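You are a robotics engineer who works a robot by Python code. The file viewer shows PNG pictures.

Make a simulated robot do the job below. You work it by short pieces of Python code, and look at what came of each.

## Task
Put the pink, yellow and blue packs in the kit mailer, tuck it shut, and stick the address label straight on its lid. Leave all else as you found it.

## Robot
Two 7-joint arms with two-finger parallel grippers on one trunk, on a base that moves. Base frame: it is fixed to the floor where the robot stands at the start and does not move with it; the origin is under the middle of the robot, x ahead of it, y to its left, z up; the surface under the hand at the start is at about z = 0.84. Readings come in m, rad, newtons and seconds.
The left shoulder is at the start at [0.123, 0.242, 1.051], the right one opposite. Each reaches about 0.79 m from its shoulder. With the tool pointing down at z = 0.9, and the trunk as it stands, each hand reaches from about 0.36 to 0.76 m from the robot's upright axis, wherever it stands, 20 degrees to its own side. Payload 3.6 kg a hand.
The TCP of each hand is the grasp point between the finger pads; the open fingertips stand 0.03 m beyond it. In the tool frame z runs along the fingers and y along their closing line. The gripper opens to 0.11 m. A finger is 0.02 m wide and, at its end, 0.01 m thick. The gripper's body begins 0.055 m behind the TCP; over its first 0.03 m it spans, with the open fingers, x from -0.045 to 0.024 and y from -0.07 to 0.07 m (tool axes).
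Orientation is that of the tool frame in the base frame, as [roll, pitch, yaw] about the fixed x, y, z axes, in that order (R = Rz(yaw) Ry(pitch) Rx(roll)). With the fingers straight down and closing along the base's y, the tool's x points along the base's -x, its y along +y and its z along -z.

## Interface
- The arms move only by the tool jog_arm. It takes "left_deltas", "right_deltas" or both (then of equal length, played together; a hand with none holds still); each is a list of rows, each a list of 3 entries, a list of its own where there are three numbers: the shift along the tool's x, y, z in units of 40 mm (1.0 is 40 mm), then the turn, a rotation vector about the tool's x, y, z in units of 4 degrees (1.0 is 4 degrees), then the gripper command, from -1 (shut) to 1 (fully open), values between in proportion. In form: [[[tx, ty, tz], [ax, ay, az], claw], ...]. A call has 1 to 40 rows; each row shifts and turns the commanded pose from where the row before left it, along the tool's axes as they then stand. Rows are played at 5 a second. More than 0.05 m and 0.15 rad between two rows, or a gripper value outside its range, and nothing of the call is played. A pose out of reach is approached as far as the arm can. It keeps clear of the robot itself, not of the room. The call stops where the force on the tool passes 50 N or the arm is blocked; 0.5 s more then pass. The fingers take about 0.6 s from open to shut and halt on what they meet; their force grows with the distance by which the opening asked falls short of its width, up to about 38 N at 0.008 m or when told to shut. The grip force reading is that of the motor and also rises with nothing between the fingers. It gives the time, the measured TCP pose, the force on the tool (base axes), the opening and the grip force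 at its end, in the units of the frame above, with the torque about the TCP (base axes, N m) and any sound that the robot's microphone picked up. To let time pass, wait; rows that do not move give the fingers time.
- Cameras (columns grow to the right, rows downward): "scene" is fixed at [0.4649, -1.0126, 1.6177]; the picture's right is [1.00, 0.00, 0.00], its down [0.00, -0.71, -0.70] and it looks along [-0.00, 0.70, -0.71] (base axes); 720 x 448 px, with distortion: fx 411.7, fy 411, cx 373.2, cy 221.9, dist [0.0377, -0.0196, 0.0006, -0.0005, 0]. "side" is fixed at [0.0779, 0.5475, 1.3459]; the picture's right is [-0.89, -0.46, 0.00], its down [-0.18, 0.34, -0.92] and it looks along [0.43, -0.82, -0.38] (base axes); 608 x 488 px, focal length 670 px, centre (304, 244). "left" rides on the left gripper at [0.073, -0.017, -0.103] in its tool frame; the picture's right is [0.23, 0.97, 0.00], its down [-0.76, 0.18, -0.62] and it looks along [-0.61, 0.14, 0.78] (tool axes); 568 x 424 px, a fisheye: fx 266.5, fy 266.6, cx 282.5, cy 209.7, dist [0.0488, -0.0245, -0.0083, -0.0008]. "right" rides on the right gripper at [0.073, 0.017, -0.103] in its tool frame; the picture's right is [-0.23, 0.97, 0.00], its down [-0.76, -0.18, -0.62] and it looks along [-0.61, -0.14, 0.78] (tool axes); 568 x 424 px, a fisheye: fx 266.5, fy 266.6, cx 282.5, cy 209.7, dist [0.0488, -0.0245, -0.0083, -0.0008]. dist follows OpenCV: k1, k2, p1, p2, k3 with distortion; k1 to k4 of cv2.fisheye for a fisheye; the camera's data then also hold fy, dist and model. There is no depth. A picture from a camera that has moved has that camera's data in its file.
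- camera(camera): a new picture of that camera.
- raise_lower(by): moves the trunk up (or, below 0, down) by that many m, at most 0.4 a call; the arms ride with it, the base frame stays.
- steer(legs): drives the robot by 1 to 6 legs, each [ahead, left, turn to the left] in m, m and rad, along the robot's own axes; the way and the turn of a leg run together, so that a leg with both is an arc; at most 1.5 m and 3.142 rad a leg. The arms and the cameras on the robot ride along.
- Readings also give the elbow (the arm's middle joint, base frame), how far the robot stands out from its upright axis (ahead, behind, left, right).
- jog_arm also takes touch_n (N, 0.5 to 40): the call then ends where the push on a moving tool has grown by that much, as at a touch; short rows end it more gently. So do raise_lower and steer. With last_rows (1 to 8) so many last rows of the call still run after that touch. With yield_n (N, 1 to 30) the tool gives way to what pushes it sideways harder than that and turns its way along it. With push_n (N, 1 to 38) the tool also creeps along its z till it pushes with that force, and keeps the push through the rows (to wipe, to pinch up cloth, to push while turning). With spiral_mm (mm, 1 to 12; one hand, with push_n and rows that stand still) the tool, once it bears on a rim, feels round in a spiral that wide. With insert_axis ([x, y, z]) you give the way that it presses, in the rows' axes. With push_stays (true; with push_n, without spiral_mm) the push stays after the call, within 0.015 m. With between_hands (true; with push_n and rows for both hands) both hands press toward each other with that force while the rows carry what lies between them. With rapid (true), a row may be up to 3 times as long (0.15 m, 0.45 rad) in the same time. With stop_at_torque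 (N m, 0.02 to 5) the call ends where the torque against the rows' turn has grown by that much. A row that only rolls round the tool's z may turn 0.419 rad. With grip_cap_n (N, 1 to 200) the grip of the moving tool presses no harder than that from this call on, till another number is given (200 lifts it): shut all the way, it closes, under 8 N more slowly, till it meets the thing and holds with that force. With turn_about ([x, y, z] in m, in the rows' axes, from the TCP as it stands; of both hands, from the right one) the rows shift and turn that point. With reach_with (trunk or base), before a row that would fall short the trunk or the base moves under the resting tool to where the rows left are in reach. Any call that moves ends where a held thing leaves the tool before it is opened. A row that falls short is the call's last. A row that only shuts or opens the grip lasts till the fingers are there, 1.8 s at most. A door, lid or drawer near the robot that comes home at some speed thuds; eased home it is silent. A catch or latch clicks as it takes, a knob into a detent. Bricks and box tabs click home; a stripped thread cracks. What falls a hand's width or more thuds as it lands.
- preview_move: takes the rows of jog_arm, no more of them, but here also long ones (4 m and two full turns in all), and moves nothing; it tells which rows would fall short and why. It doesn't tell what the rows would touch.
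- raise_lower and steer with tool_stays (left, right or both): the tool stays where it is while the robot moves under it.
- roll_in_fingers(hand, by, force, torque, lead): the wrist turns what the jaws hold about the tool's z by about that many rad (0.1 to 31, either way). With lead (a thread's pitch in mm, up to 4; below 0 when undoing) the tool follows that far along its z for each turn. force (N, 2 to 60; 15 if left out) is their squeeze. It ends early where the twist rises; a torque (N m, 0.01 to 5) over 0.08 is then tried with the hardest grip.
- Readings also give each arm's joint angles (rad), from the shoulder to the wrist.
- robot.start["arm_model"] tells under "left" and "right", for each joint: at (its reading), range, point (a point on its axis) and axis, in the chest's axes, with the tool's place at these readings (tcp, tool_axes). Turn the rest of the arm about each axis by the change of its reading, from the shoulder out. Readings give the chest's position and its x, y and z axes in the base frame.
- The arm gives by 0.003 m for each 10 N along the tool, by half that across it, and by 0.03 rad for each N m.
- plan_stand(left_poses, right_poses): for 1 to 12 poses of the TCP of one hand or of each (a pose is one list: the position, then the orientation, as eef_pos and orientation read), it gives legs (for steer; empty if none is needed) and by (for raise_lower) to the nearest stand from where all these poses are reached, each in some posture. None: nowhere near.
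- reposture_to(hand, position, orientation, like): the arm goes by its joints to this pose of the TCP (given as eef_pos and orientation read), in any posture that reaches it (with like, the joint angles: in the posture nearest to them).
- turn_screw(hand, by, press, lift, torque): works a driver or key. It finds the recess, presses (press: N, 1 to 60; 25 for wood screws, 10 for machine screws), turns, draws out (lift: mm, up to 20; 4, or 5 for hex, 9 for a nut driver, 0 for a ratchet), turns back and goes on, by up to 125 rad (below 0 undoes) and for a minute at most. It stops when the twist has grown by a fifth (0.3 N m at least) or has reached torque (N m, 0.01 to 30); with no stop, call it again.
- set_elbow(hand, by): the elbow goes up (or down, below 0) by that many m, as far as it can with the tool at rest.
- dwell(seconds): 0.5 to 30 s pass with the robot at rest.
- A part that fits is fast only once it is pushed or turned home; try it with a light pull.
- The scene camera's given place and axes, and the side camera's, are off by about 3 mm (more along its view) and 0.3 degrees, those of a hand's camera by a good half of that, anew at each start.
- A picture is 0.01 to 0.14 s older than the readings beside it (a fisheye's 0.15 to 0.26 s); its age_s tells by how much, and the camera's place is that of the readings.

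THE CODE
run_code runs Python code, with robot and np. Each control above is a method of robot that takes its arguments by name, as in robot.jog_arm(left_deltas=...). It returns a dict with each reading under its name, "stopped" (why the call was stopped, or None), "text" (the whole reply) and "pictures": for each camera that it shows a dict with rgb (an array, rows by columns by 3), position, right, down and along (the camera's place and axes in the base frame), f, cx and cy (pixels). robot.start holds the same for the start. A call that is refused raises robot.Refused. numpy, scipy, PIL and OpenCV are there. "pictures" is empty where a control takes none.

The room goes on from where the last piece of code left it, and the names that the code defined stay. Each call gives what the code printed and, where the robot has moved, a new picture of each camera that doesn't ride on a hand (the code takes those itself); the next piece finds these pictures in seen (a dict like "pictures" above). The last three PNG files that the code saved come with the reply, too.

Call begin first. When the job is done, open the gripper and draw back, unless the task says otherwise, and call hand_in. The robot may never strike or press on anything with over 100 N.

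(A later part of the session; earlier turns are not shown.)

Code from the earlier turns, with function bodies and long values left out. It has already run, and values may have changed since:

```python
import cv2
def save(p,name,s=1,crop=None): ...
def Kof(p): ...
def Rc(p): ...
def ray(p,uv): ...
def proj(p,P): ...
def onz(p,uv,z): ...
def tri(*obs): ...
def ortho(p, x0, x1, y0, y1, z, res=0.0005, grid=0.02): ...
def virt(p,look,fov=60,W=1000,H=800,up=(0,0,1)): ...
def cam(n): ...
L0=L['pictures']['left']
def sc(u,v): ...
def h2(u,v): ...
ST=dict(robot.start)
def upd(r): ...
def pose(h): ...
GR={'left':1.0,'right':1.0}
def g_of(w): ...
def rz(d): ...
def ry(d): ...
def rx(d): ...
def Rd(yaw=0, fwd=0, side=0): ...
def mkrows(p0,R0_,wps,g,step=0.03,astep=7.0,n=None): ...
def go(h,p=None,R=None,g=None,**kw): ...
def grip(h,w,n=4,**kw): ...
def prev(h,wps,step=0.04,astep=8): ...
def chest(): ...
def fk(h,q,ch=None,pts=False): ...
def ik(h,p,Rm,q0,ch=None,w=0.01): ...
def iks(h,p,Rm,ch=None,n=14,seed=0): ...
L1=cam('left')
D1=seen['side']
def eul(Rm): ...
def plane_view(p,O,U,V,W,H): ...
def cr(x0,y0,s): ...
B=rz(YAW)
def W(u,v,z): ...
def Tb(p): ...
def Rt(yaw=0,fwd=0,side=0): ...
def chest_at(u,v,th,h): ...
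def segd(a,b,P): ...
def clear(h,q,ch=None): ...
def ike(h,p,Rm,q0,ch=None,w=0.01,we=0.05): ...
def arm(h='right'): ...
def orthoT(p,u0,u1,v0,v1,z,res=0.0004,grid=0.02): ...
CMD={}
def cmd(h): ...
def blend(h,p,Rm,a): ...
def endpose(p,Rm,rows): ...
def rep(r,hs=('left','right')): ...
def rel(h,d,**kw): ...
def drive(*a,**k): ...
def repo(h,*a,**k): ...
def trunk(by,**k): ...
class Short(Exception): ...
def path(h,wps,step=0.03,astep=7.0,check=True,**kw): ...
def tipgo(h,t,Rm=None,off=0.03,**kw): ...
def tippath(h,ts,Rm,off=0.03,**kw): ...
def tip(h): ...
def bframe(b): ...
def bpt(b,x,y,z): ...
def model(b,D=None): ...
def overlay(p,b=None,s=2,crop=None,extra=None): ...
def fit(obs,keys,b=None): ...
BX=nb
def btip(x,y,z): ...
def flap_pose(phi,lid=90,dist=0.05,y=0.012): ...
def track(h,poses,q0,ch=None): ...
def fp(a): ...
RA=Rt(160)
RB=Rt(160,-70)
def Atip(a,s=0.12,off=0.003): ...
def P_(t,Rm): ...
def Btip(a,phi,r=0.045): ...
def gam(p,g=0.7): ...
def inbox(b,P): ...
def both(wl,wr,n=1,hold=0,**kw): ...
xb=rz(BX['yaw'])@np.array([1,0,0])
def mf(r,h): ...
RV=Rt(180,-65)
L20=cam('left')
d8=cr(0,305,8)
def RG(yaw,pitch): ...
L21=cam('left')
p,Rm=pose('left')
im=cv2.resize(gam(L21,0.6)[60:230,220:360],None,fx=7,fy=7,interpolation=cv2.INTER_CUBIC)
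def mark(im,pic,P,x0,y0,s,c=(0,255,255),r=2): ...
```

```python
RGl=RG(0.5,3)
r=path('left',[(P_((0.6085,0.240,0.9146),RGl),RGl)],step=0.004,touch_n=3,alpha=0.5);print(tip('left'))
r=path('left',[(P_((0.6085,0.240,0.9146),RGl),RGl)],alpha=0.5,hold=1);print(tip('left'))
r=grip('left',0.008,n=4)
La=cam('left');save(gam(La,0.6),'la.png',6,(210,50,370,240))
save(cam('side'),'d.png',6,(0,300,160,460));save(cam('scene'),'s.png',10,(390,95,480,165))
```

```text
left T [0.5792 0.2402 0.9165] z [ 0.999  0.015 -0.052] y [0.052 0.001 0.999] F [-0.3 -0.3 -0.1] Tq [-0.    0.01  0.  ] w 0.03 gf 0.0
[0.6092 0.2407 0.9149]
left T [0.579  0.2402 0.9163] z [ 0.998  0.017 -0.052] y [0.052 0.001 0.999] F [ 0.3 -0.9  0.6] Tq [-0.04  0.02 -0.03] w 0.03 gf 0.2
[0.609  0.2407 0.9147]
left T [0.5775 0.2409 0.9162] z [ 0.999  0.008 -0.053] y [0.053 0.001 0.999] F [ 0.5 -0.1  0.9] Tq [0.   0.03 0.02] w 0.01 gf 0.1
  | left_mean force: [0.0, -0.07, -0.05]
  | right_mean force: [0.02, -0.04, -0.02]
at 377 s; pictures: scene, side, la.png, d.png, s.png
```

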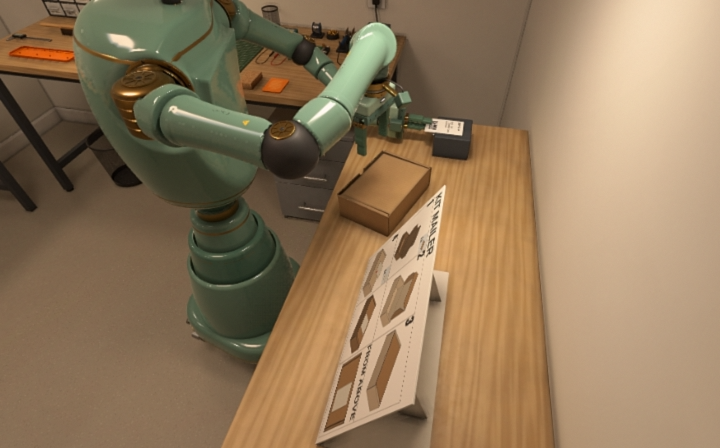

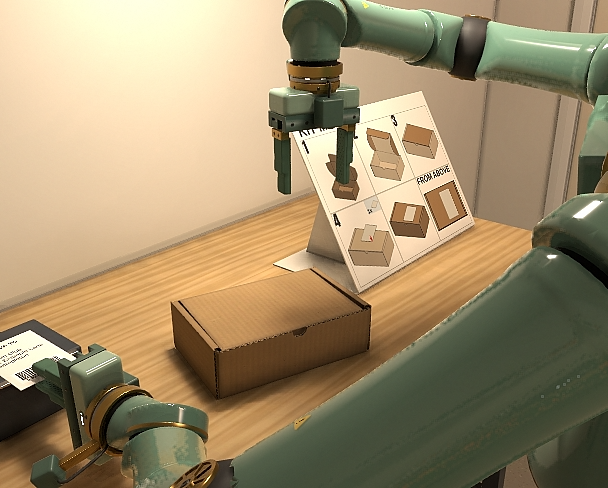

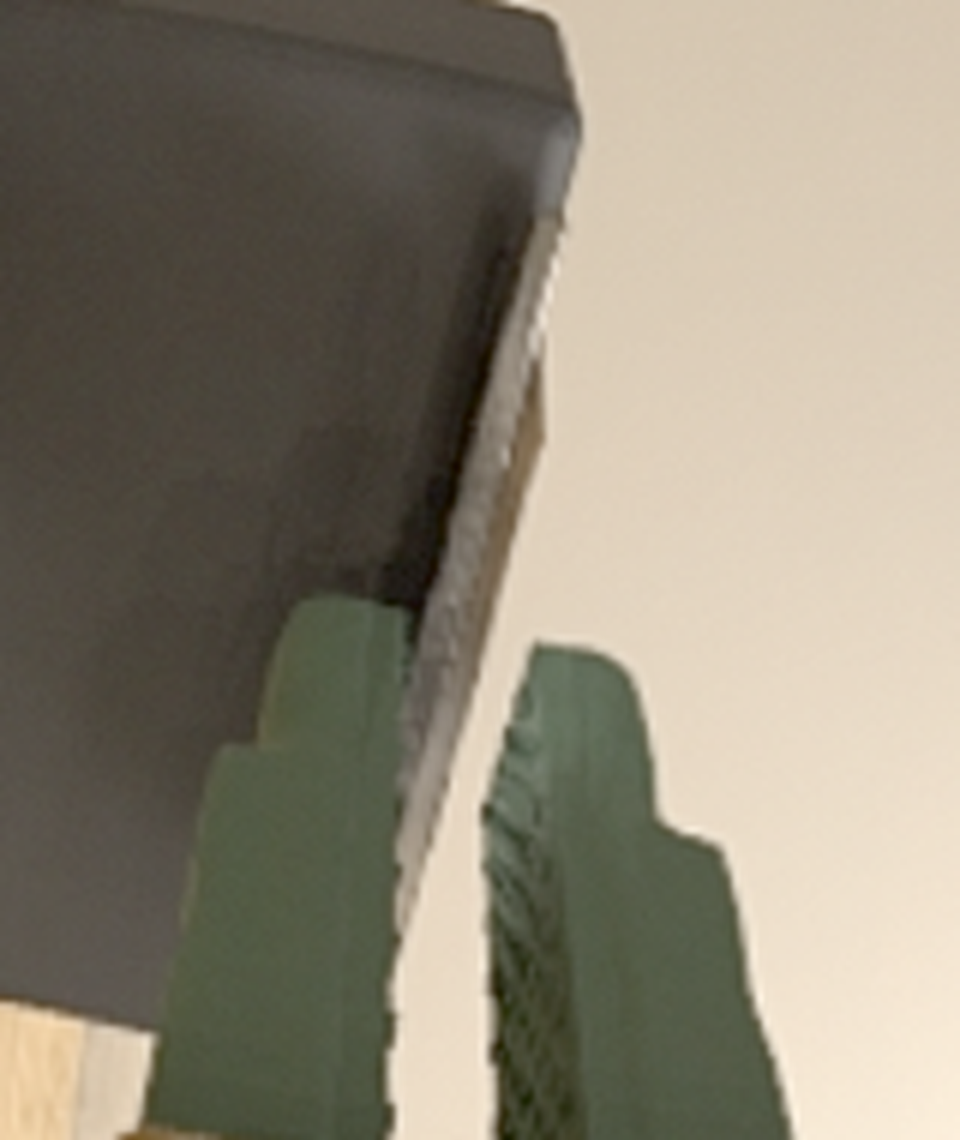

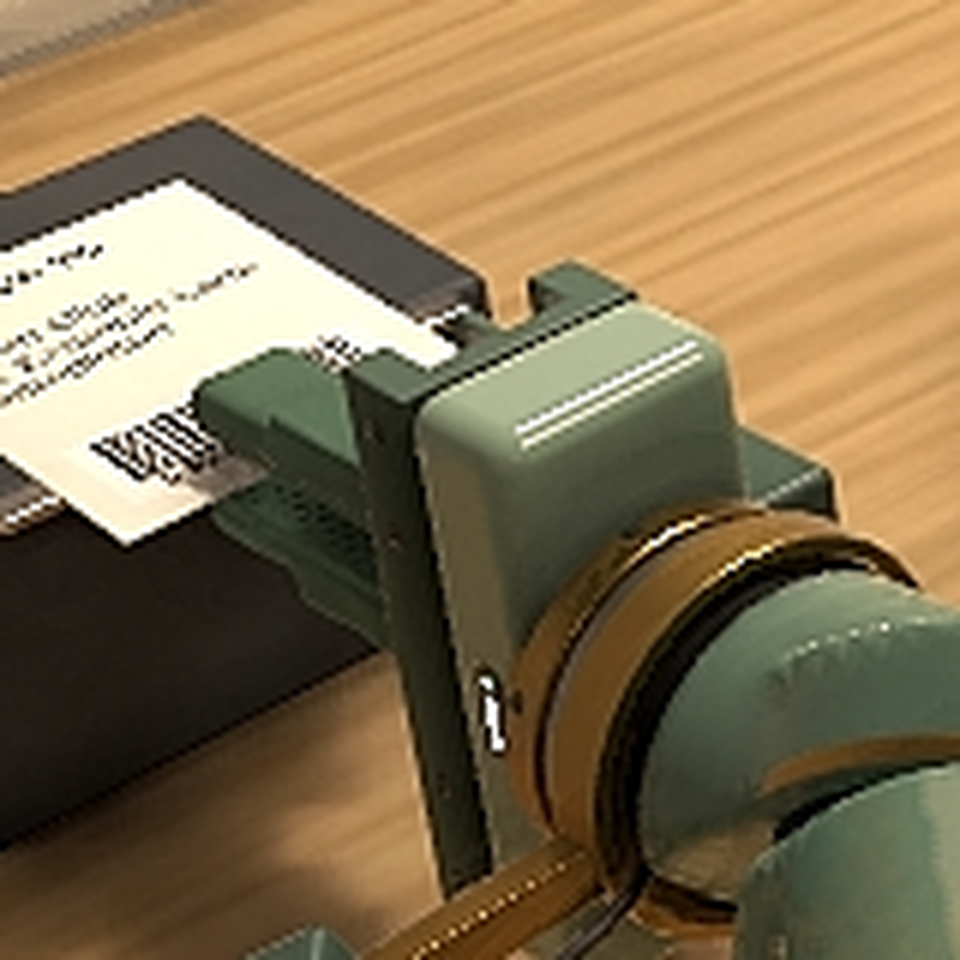

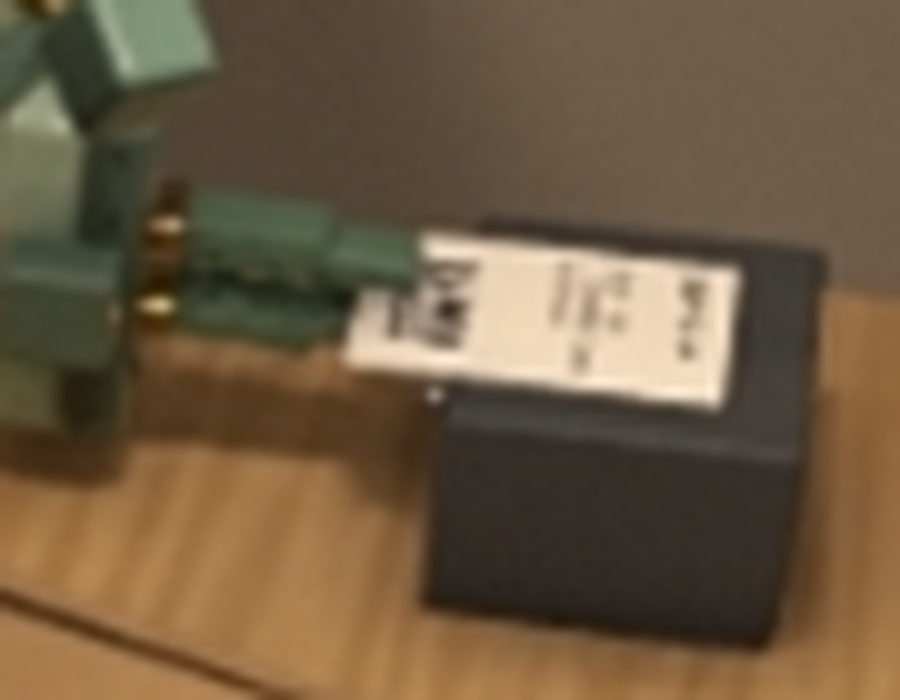

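```python
r=rel('left',(0.0015,0,0.0003),check=False,alpha=0)
r=grip('left',0.0,n=6,grip_cap_n=30)
BXs=dict(BX)
def mT(r,h): return Tb(r[h+'_mean force']).round(1)
for i in range(3):
    r=rel('left',(0,0,0.003),step=0.001,hold=3,check=False,quiet=True,alpha=0,touch_n=6)
    print(i,tip('left'),mT(r,'left') if 'left_mean force' in r else '',ST['left_torque'],ST['left_grip_width'])
    if r['stopped']: break
La=cam('left');save(gam(La,0.6),'la.png',5,(200,30,380,240))
save(cam('side'),'d.png',6,(0,280,160,460));save(cam('scene'),'s.png',10,(390,95,480,165))
```

```text
left T [0.5792 0.2399 0.9175] z [ 0.998  0.006 -0.055] y [0.055 0.001 0.998] F [-0.7  0.9  0. ] Tq [-0.01  0.03 -0.03] w 0.0101 gf 0.0
left T [0.579  0.2405 0.9185] z [ 0.999  0.01  -0.043] y [0.043 0.    0.999] F [0.5 0.3 2.4] Tq [-0.01 -0.36  0.04] w 0.0 gf 35.3
  | left_mean force: [0.01, -0.11, 2.0]
  | right_mean force: [-0.04, -0.12, -0.09]
0 [0.608  0.2404 0.9188] [0.5 0.4 1.7] [-0.05, -0.21, 0.03] 0.0
1 [0.6067 0.2401 0.9217] [-0.3 -0.4 -0.2] [0.02, 0.03, 0.03] 0.0
2 [0.6081 0.2414 0.9245] [-0.   0.1  0. ] [0.04, -0.06, -0.01] 0.0
at 384 s; pictures: scene, side, la.png, d.png, s.png
```

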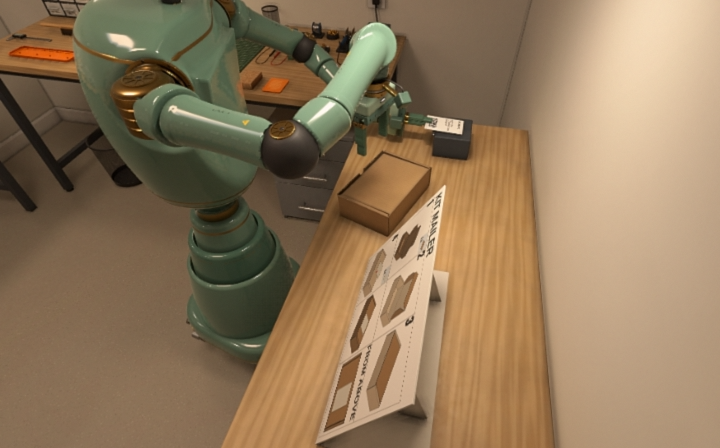

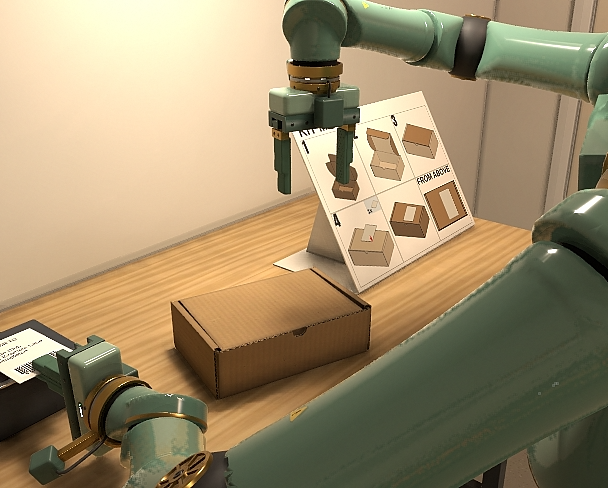

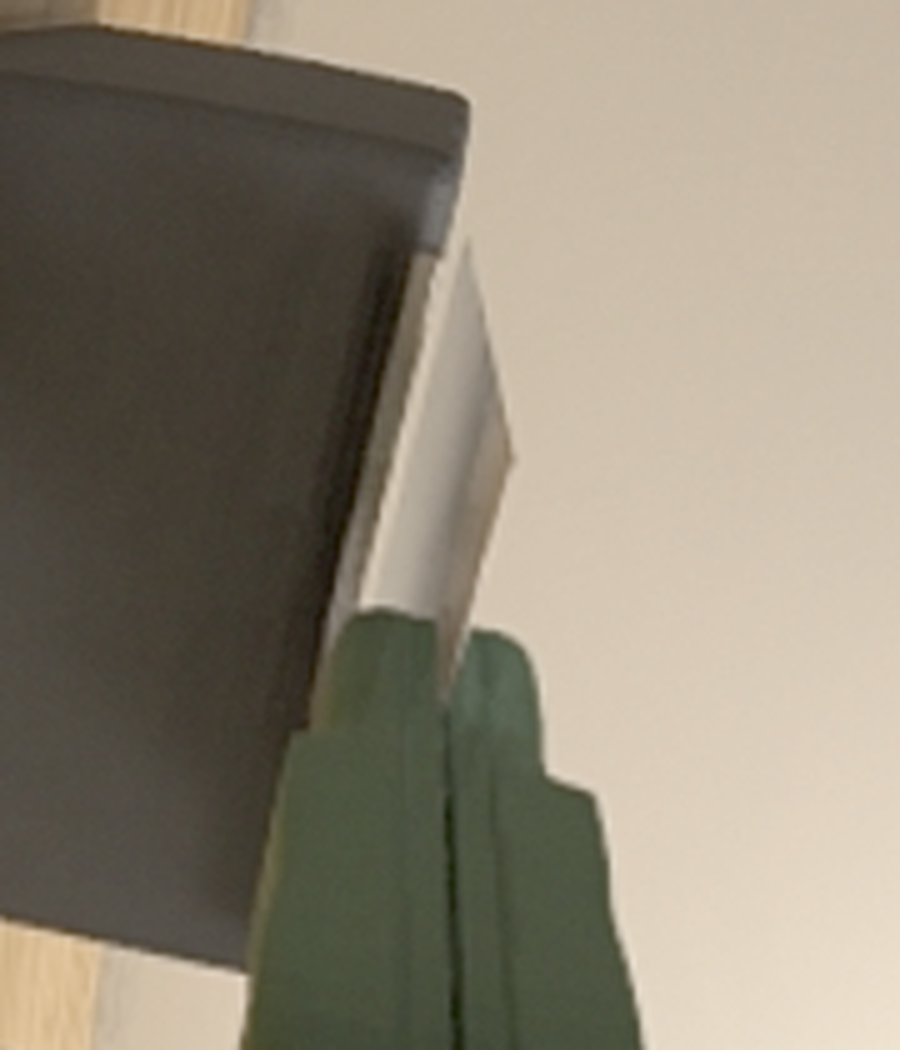

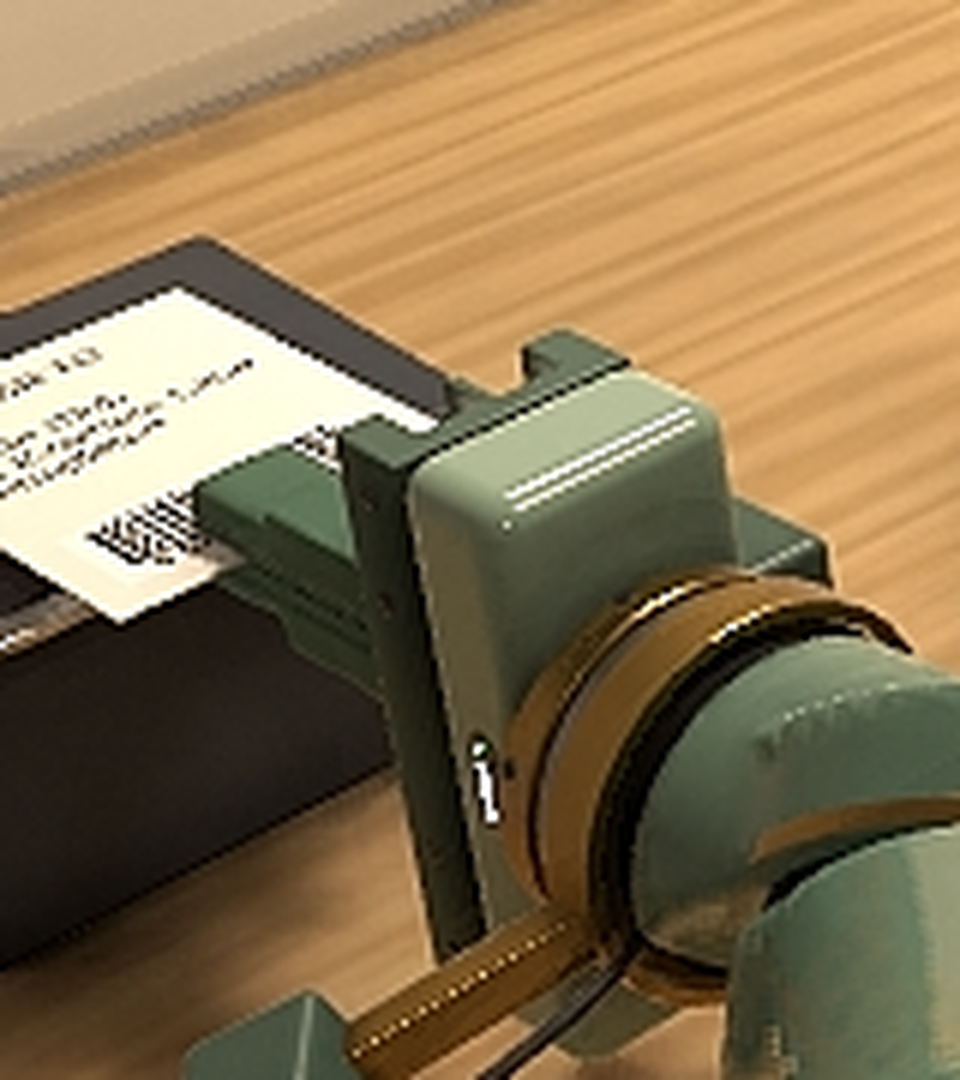

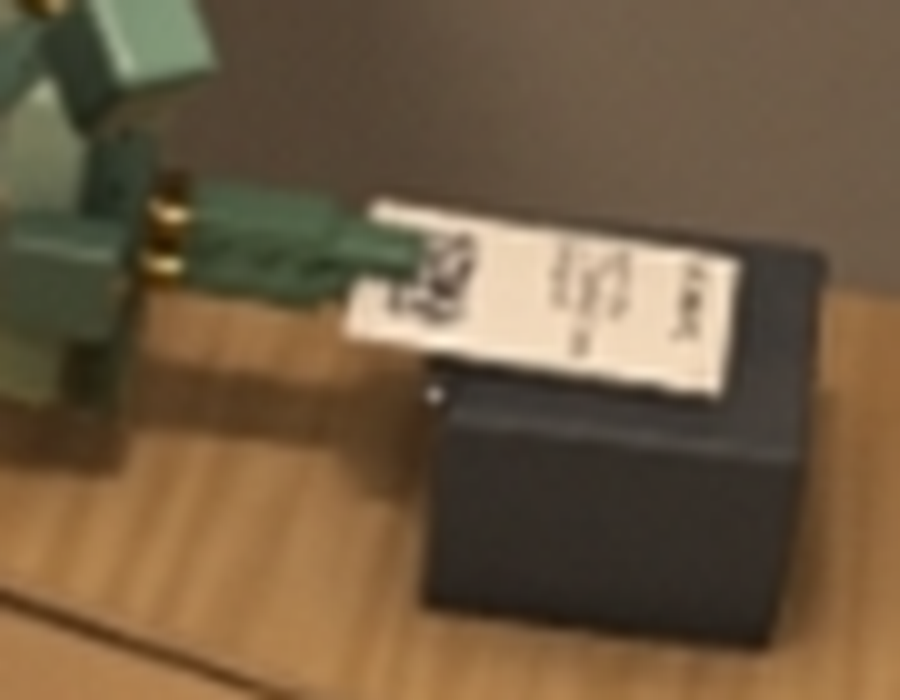

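```python
r=rel('left',(-0.005,0,0.045),step=0.008)
RGb=RG(BX['yaw'],5)
r=path('right',[(W(*btip(0.02,-0.02,1.07)),RA,1)])
r=path('left',[(P_((0.52,0.17,0.975),RG(-8,4)),RG(-8,4)),(P_(btip(-0.04,-0.02,0.96),RGb),RGb)],step=0.015,astep=3);arm('left')
R28=cam('right');save(overlay(R28),'r.png');L22=cam('left');save(L22,'l.png',2)
```

```text
left T [0.5741 0.2399 0.9711] z [ 0.998  0.006 -0.057] y [ 0.057 -0.001  0.998] F [-0.2  0.1 -0.1] Tq [0.03 0.01 0.01] w 0.0 gf 35.3
right T [ 0.5345 -0.0801  1.0715] z [-0.004 -0.002 -1.   ] y [-0.342 -0.94   0.004] F [-0.4  0.   0.4] Tq [ 0.02 -0.04 -0.01] w 0.1102 gf 0.1
left T [ 0.4488 -0.0498  0.9624] z [ 0.936 -0.343 -0.083] y [ 0.078 -0.03   0.997] F [ 0.6  0.  -0.1] Tq [-0.01 -0.03  0.02] w 0.0 gf 35.2
q [0.911, 0.344, -1.641, 1.908, -0.41, -1.175, 0.328] elbow [0.1871 0.2918 1.012 ] clear 0.321 tcp [ 0.4488 -0.0498  0.9624]
at 392 s; pictures: scene, side, r.png, l.png
```

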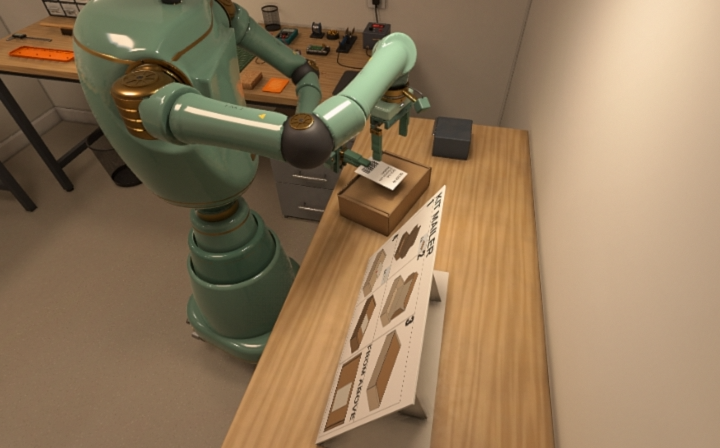

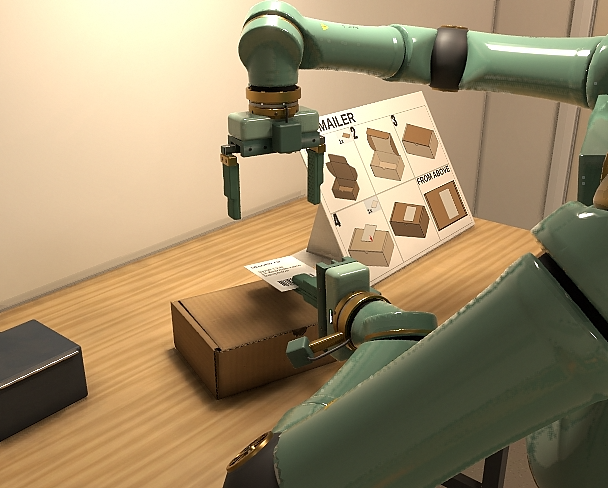

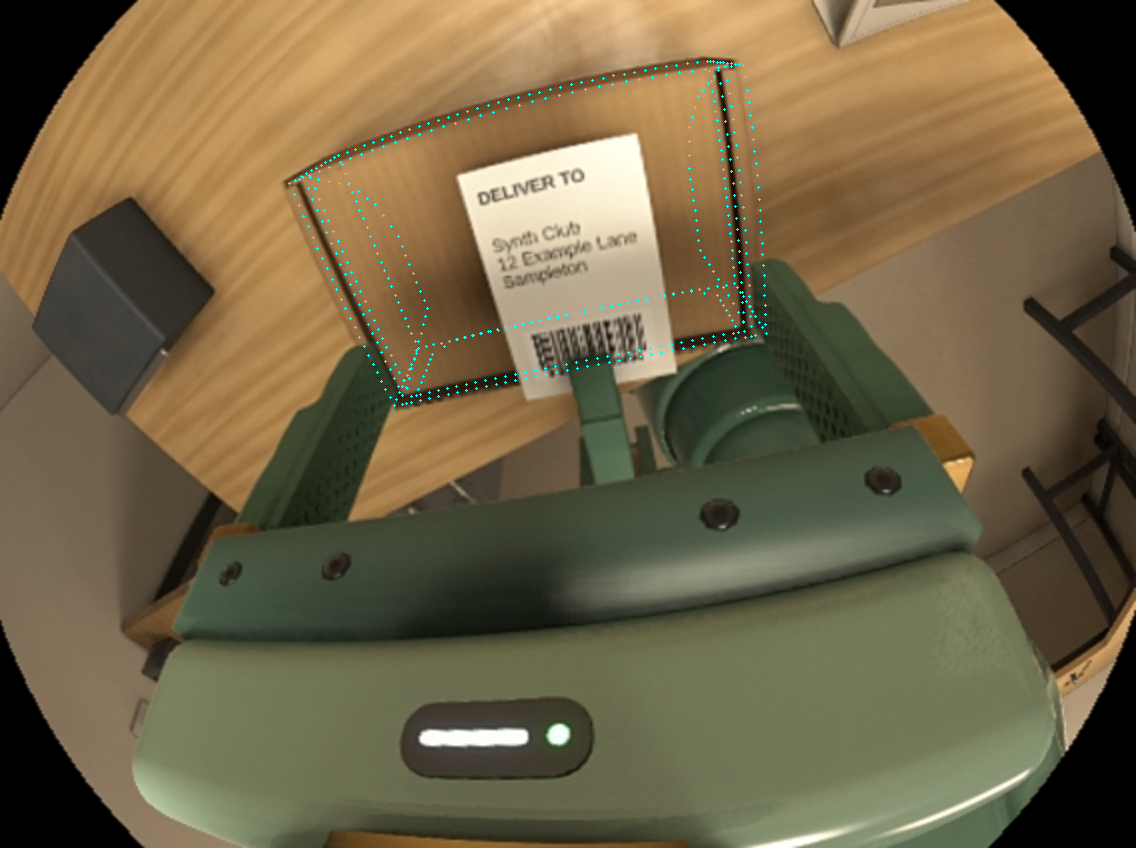

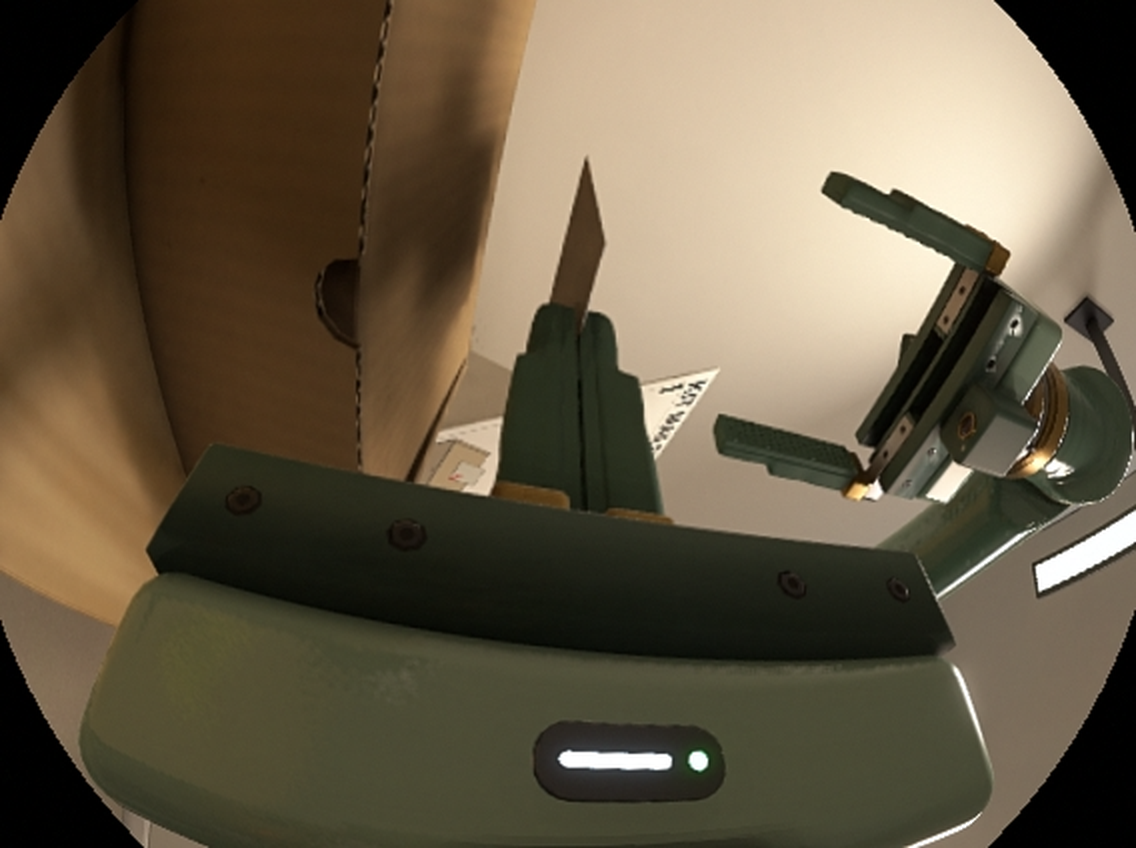

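```python
from scipy import ndimage as ndi
def label_corners(pic,guess):
    # refine quad edges by gradient search, intersect in ray space
    g=np.asarray(pic['rgb']).astype(float)[...,2];g=ndi.gaussian_filter(g,0.6);N=[]
    rs=[ray(pic,c) for c in guess];o=np.array(pic['position'])
    for i in range(4):
        a,c=rs[i],rs[(i+1)%4];pts=[]
        ts=np.linspace(0.08,0.92,30)
        for t in ts:
            u=proj(pic,o+a*(1-t)+c*t);u2=proj(pic,o+a*(1-t-.01)+c*(t+.01));d=(u2-u)/np.linalg.norm(u2-u);n=np.array([-d[1],d[0]])
            s=np.arange(-4,4.01,0.1);v=ndi.map_coordinates(g,[u[1]+n[1]*s,u[0]+n[0]*s],order=3);dv=np.abs(np.gradient(v))
            if dv.max()>1.5 and v.max()>120: pts.append(u+n*s[dv.argmax()])
        D=ray(pic,np.array(pts));keep=np.ones(len(D),bool)
        for it in range(4):
            n=np.linalg.svd(D[keep])[2][-1];e=np.abs(D@n);keep=e<max(2*np.median(e),0.0008)
        N.append(n)
    out=[]
    for i in range(4):
        d=np.cross(N[i-1],N[i]);d/=np.linalg.norm(d);out.append(d if d@rs[i]>0 else -d)
    return np.array(out)
def onplane(pic,D,P0,n):
    o=np.array(pic['position']);return o+D*(((P0-o)@n)/(D@n))[:,None]
def orthoB(pic,b,z,res=0.00022,hx=0.1,hy=0.135):
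    o,Rb=bframe(b);M=B@Rb;q=dict(pic);q['position']=M.T@(np.array(pic['position'])-B@np.array([o[0],o[1],0]))
    for k in('right','down','along'): q[k]=M.T@np.array(pic[k])
    return ortho(q,-hx,hx,-hy,hy,z,res,0.02)
Dl=label_corners(R28,[h2(458,175),h2(637,133),h2(677,373),h2(526,400)])
p,Rm=pose('left');C=onplane(R28,Dl,p,Rm[:,1])
Ct=(C-p)@Rm;print('in tool',Ct);print('sides',np.linalg.norm(C-np.roll(C,-1,0),axis=1))
Cb=np.array([inbox(BX,Tb(c)) for c in C]);print(Cb)
save(orthoB(R28,BX,0.912),'o.png')
```

```text
in tool [[ 0.0398 -0.      0.1269]
 [-0.0355 -0.      0.1271]
 [-0.0357  0.      0.0144]
 [ 0.0395  0.      0.0145]]
sides [0.0753 0.1127 0.0753 0.1123]
[[ 0.0566  0.0192  0.1119]
 [ 0.0565 -0.0561  0.1118]
 [-0.0558 -0.0558  0.1212]
 [-0.0553  0.0195  0.1212]]
at 392 s; pictures: o.png
```

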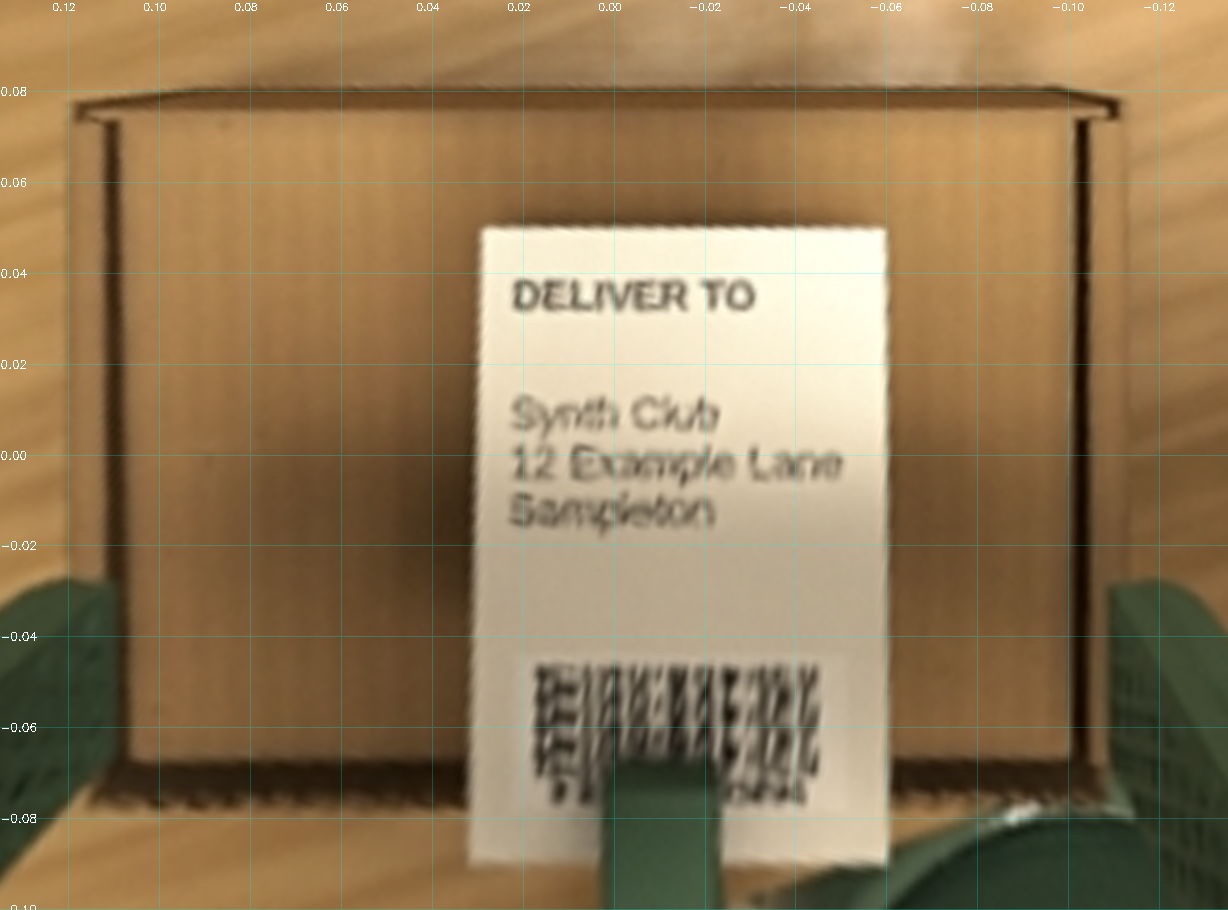

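```python
RGp=RG(BX['yaw'],10)
def far_pose(x,y,z,Rm): return W(*btip(x,y,z))-Rm@np.array([0.0021,0,0.127])
r=path('left',[(far_pose(0.058,-0.016,0.93,RGp),RGp),(far_pose(0.058,-0.016,0.9165,RGp),RGp)],step=0.004,astep=1.5,hold=2,alpha=0.5)
def measure_label(pic):
    p,Rm=pose('left');Ct=np.array([[0.0398,0,0.1269],[-0.0355,0,0.1271],[-0.0357,0,0.0144],[0.0395,0,0.0145]])
    D=label_corners(pic,proj(pic,p+Ct@Rm.T));C=onplane(pic,D,p,Rm[:,1]);Cb=np.array([inbox(BX,Tb(c)) for c in C])
    e=(Cb[0]+Cb[1]-Cb[2]-Cb[3]);print(Cb,'centre',Cb.mean(0),'angle %.2f'%np.degrees(np.arctan2(e[1],e[0])));return Cb
R29=cam('right');Cb=measure_label(R29)
save(orthoB(R29,BX,0.912),'o.png');L23=cam('left');save(gam(L23,0.6),'l.png',4,(170,20,400,260))
```

```text
left T [ 0.4516 -0.0481  0.9391] z [ 0.927 -0.332 -0.173] y [ 0.162 -0.061  0.985] F [-0.4 -0.6 -0.2] Tq [ 0.01 -0.03  0.02] w 0.0 gf 35.6
  | left_mean force: [-0.14, 0.21, -0.32]
  | right_mean force: [-0.02, 0.43, 0.09]
[[ 0.0576  0.0192  0.0771]
 [ 0.0577 -0.0563  0.0769]
 [-0.0538 -0.0569  0.0965]
 [-0.054   0.0189  0.0967]] centre [ 0.0019 -0.0188  0.0868] angle 0.22
at 394 s; pictures: scene, side, o.png, l.png
```

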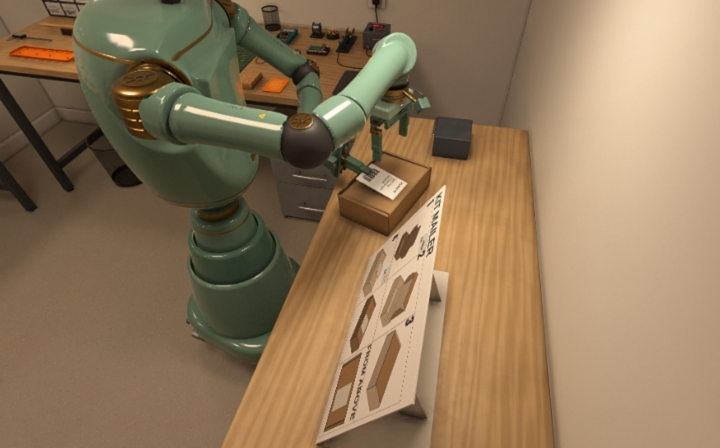

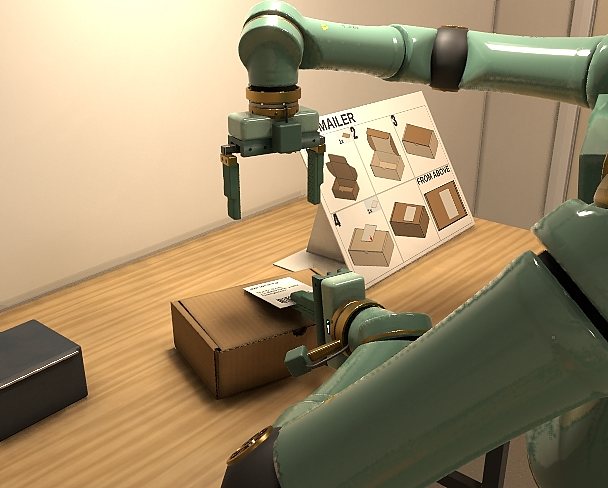

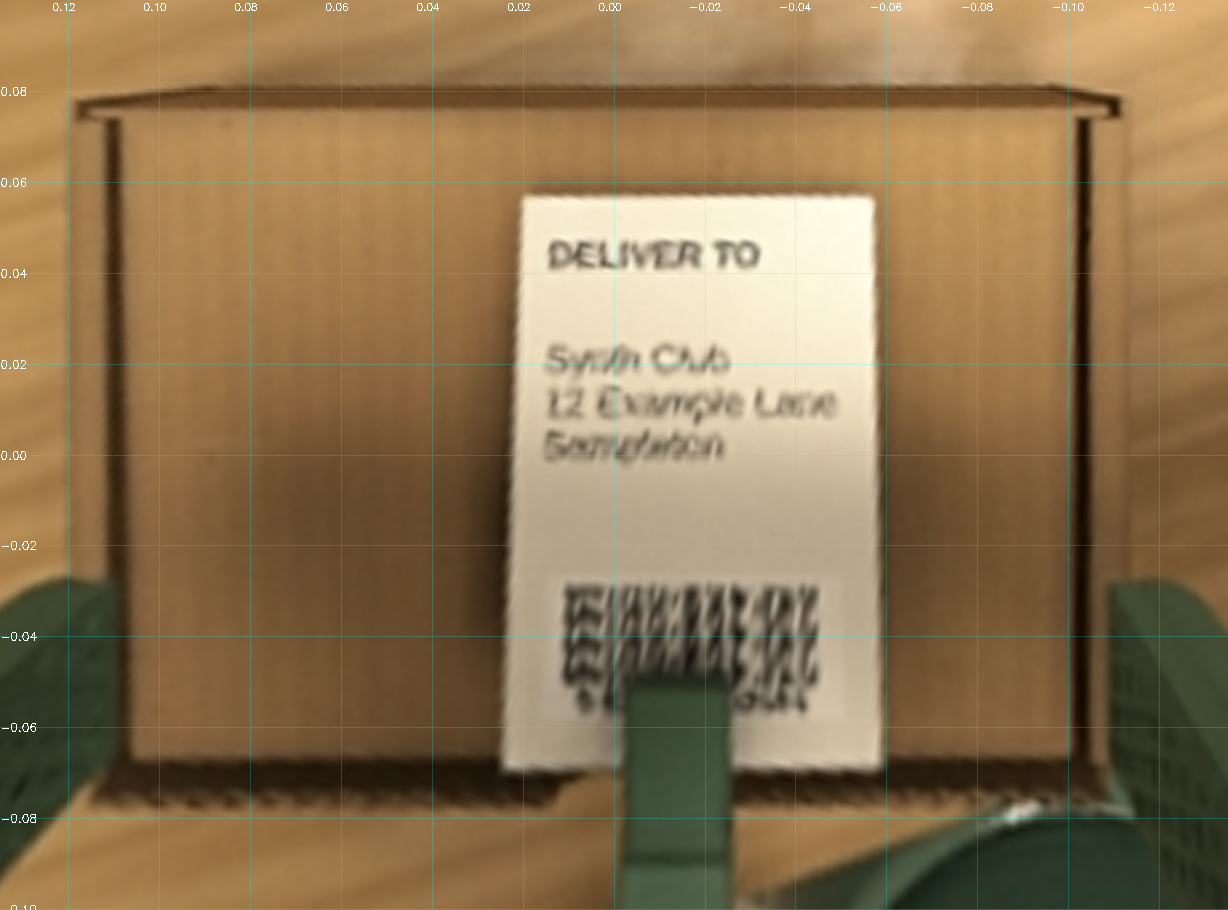

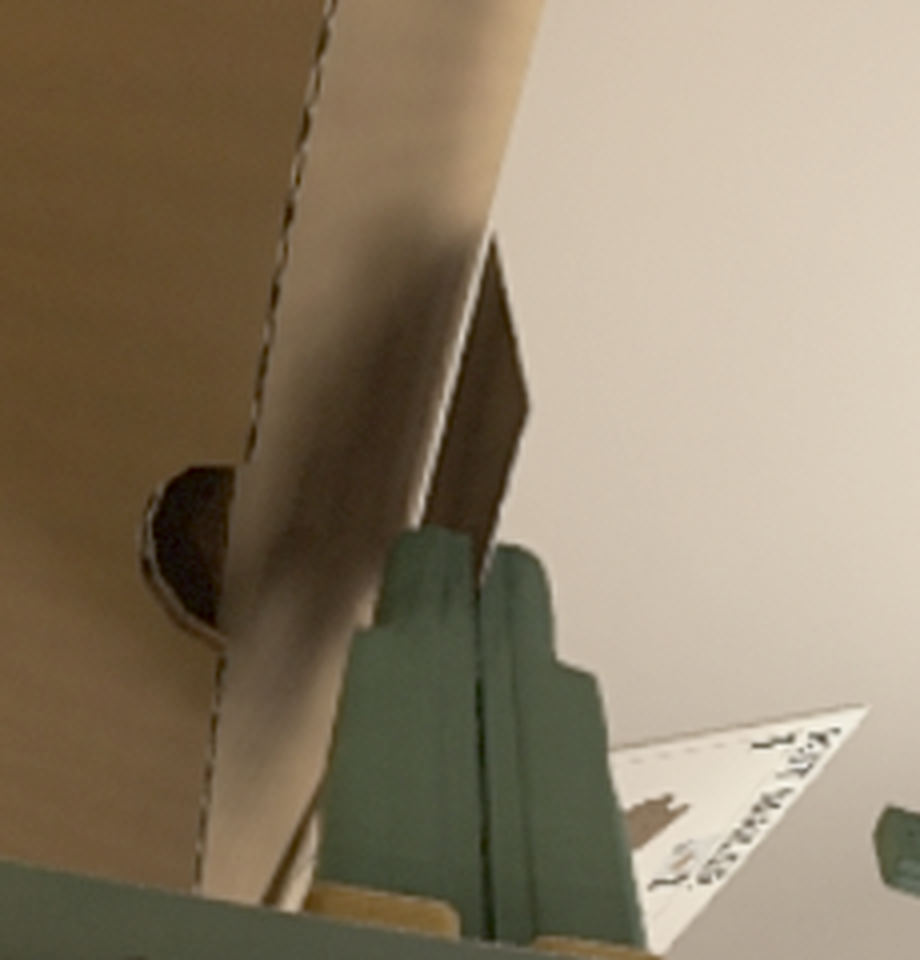

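```python
yb=rz(BX['yaw'])@np.array([0,1.,0])
r=rel('left',xb*0.001+yb*0.0025,hold=2,alpha=0,check=False,quiet=True)
def st(r,h='left'):
    p,Rm=pose(h);print('far',inbox(BX,Tb(p+Rm@np.array([0.0021,0,0.127]))),'F',mf(r,h),'Tq',(rz(BX['yaw']).T@Tb(ST[h+'_torque'])).round(2),[l for l in r['text'].split('\n') if l.split(':')[0] not in robot.start and 'mean' not in l and 'allow' not in l])
st(r)
for i in range(8):
    r=rel('left',(0,0,-0.001),hold=3,alpha=0,check=False,quiet=True);st(r)
    if abs((rz(BX['yaw']).T@Tb(ST['left_torque']))[1])>0.09: break
R30=cam('right');Cb=measure_label(R30)
L24=cam('left');save(gam(L24,0.6),'l.png',4,(170,20,400,260))
```

```text
far [ 0.0575 -0.0143  0.0752] F [ 0.5  0.1 -0.3] Tq [-0.01 -0.01  0.03] []
far [ 0.0579 -0.0135  0.076 ] F [-0.1  0.1 -0.2] Tq [0.02 0.04 0.04] []
far [ 0.0584 -0.0142  0.0741] F [0.1 0.4 0.1] Tq [-0.01 -0.03 -0.04] []
far [ 0.0588 -0.0141  0.0737] F [-0.3 -0.4  0.3] Tq [-0.02 -0.04 -0.01] []
far [ 0.058  -0.0133  0.0741] F [0.2 0.2 1.5] Tq [-0.   -0.13  0.06] []
[[ 0.0584  0.0222  0.0741]
 [ 0.0587 -0.0533  0.0739]
 [-0.053  -0.0536  0.093 ]
 [-0.0531  0.0221  0.0932]] centre [ 0.0028 -0.0156  0.0836] angle 0.12
at 398 s; pictures: scene, side, l.png
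```

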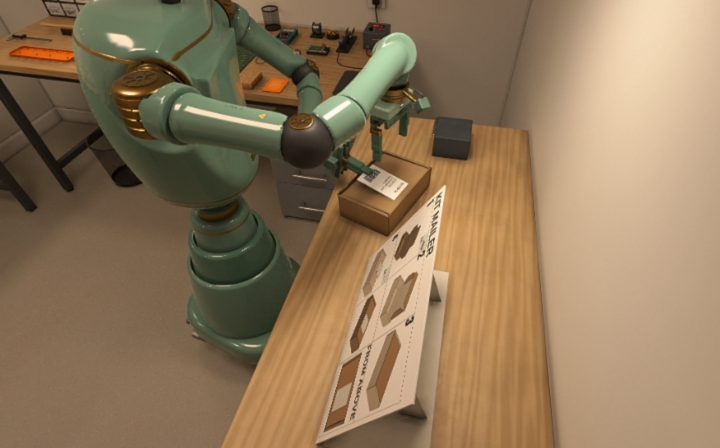

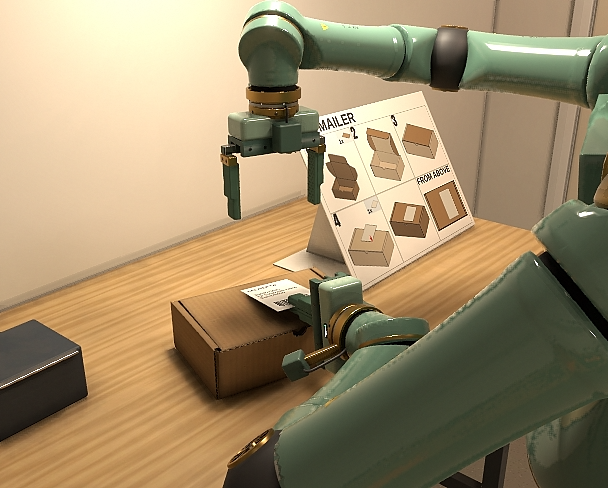

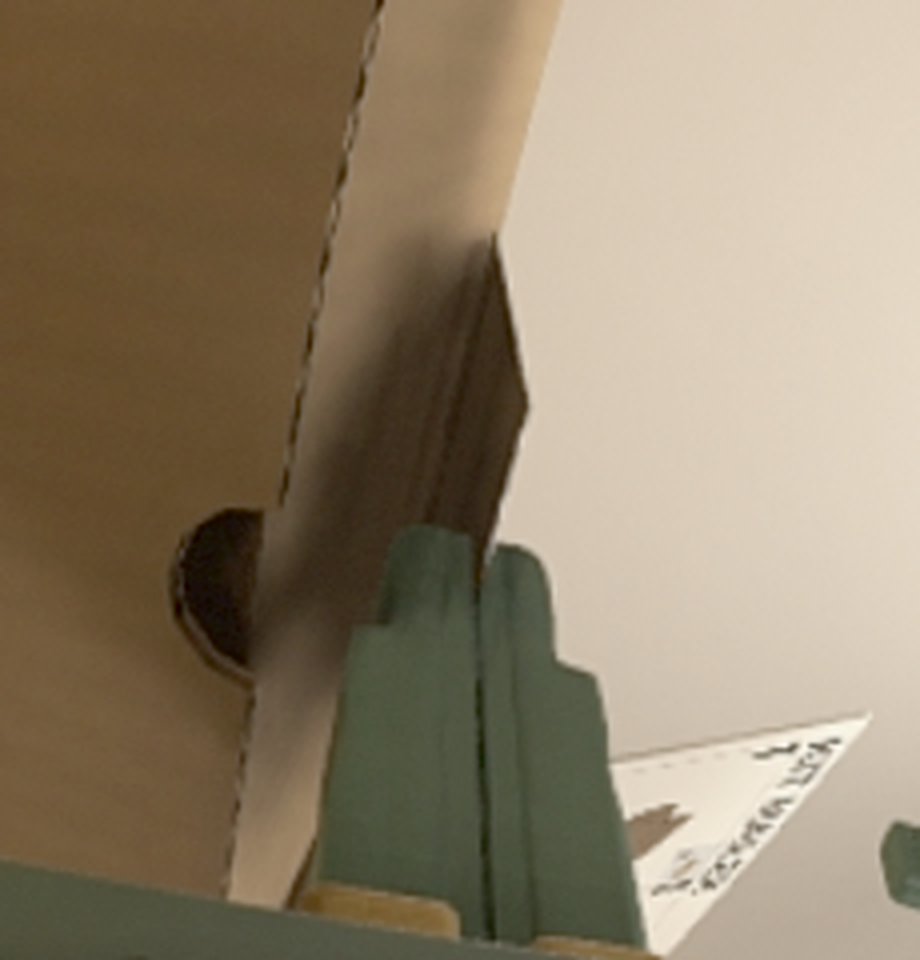

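```python
r=path('right',[(P_(btip(0.053,-0.016,0.96),RA),RA,g_of(0.04)),(P_(btip(0.053,-0.016,0.928),RA),RA)],step=0.015)
r=path('right',[(P_(btip(0.053,-0.016,0.910),RA),RA)],step=0.0015,touch_n=2.5,check=False);print(inbox(BX,tip('right')))
r=upd(robot.jog_arm(right_deltas=[[[0,0,0],[0,0,0],GR['right']]]*6,push_n=4,push_stays=True));CMD.pop('right',None);rep(r);print(inbox(BX,tip('right')))
save(cam('right'),'r.png',2);save(gam(cam('left'),0.6),'l.png',4,(170,20,400,260))
```

```text
right T [ 0.5657 -0.0892  0.9585] z [ 0.003 -0.002 -1.   ] y [-0.343 -0.939  0.001] F [-0.6 -0.4  0.7] Tq [-0.01  0.03  0.  ] w 0.066 gf 0.1
right T [ 0.5678 -0.0891  0.9468] z [-0.002 -0.001 -1.   ] y [-0.341 -0.94   0.002] F [-0.5  0.6 -0.2] Tq [-0.03  0.05  0.03] w 0.044 gf 0.1
  STOPPED: stopped in row 11 (right hand): the force on the tool changed by as much as was asked; the commanded pose now lies on the row's line, as far along as the tool got
[ 0.0552 -0.0166  0.0768]
left T [ 0.4528 -0.0469  0.9352] z [ 0.928 -0.332 -0.166] y [ 0.156 -0.058  0.986] F [-0.7 -0.5  1. ] Tq [-0.07 -0.07  0.  ] w 0.0 gf 34.9
right T [ 0.5676 -0.089   0.9463] z [-0.004 -0.    -1.   ] y [-0.341 -0.94   0.002] F [-0.9 -1.4  3.4] Tq [ 0.02  0.04 -0.03] w 0.0404 gf 0.1
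  | left_mean force: [-0.16, 0.17, 0.67]
  | right_mean force: [-0.44, -0.19, 3.69]
  | right_still pressing with: 4
[ 0.055  -0.0164  0.0763]
at 404 s; pictures: scene, side, r.png, l.png
```

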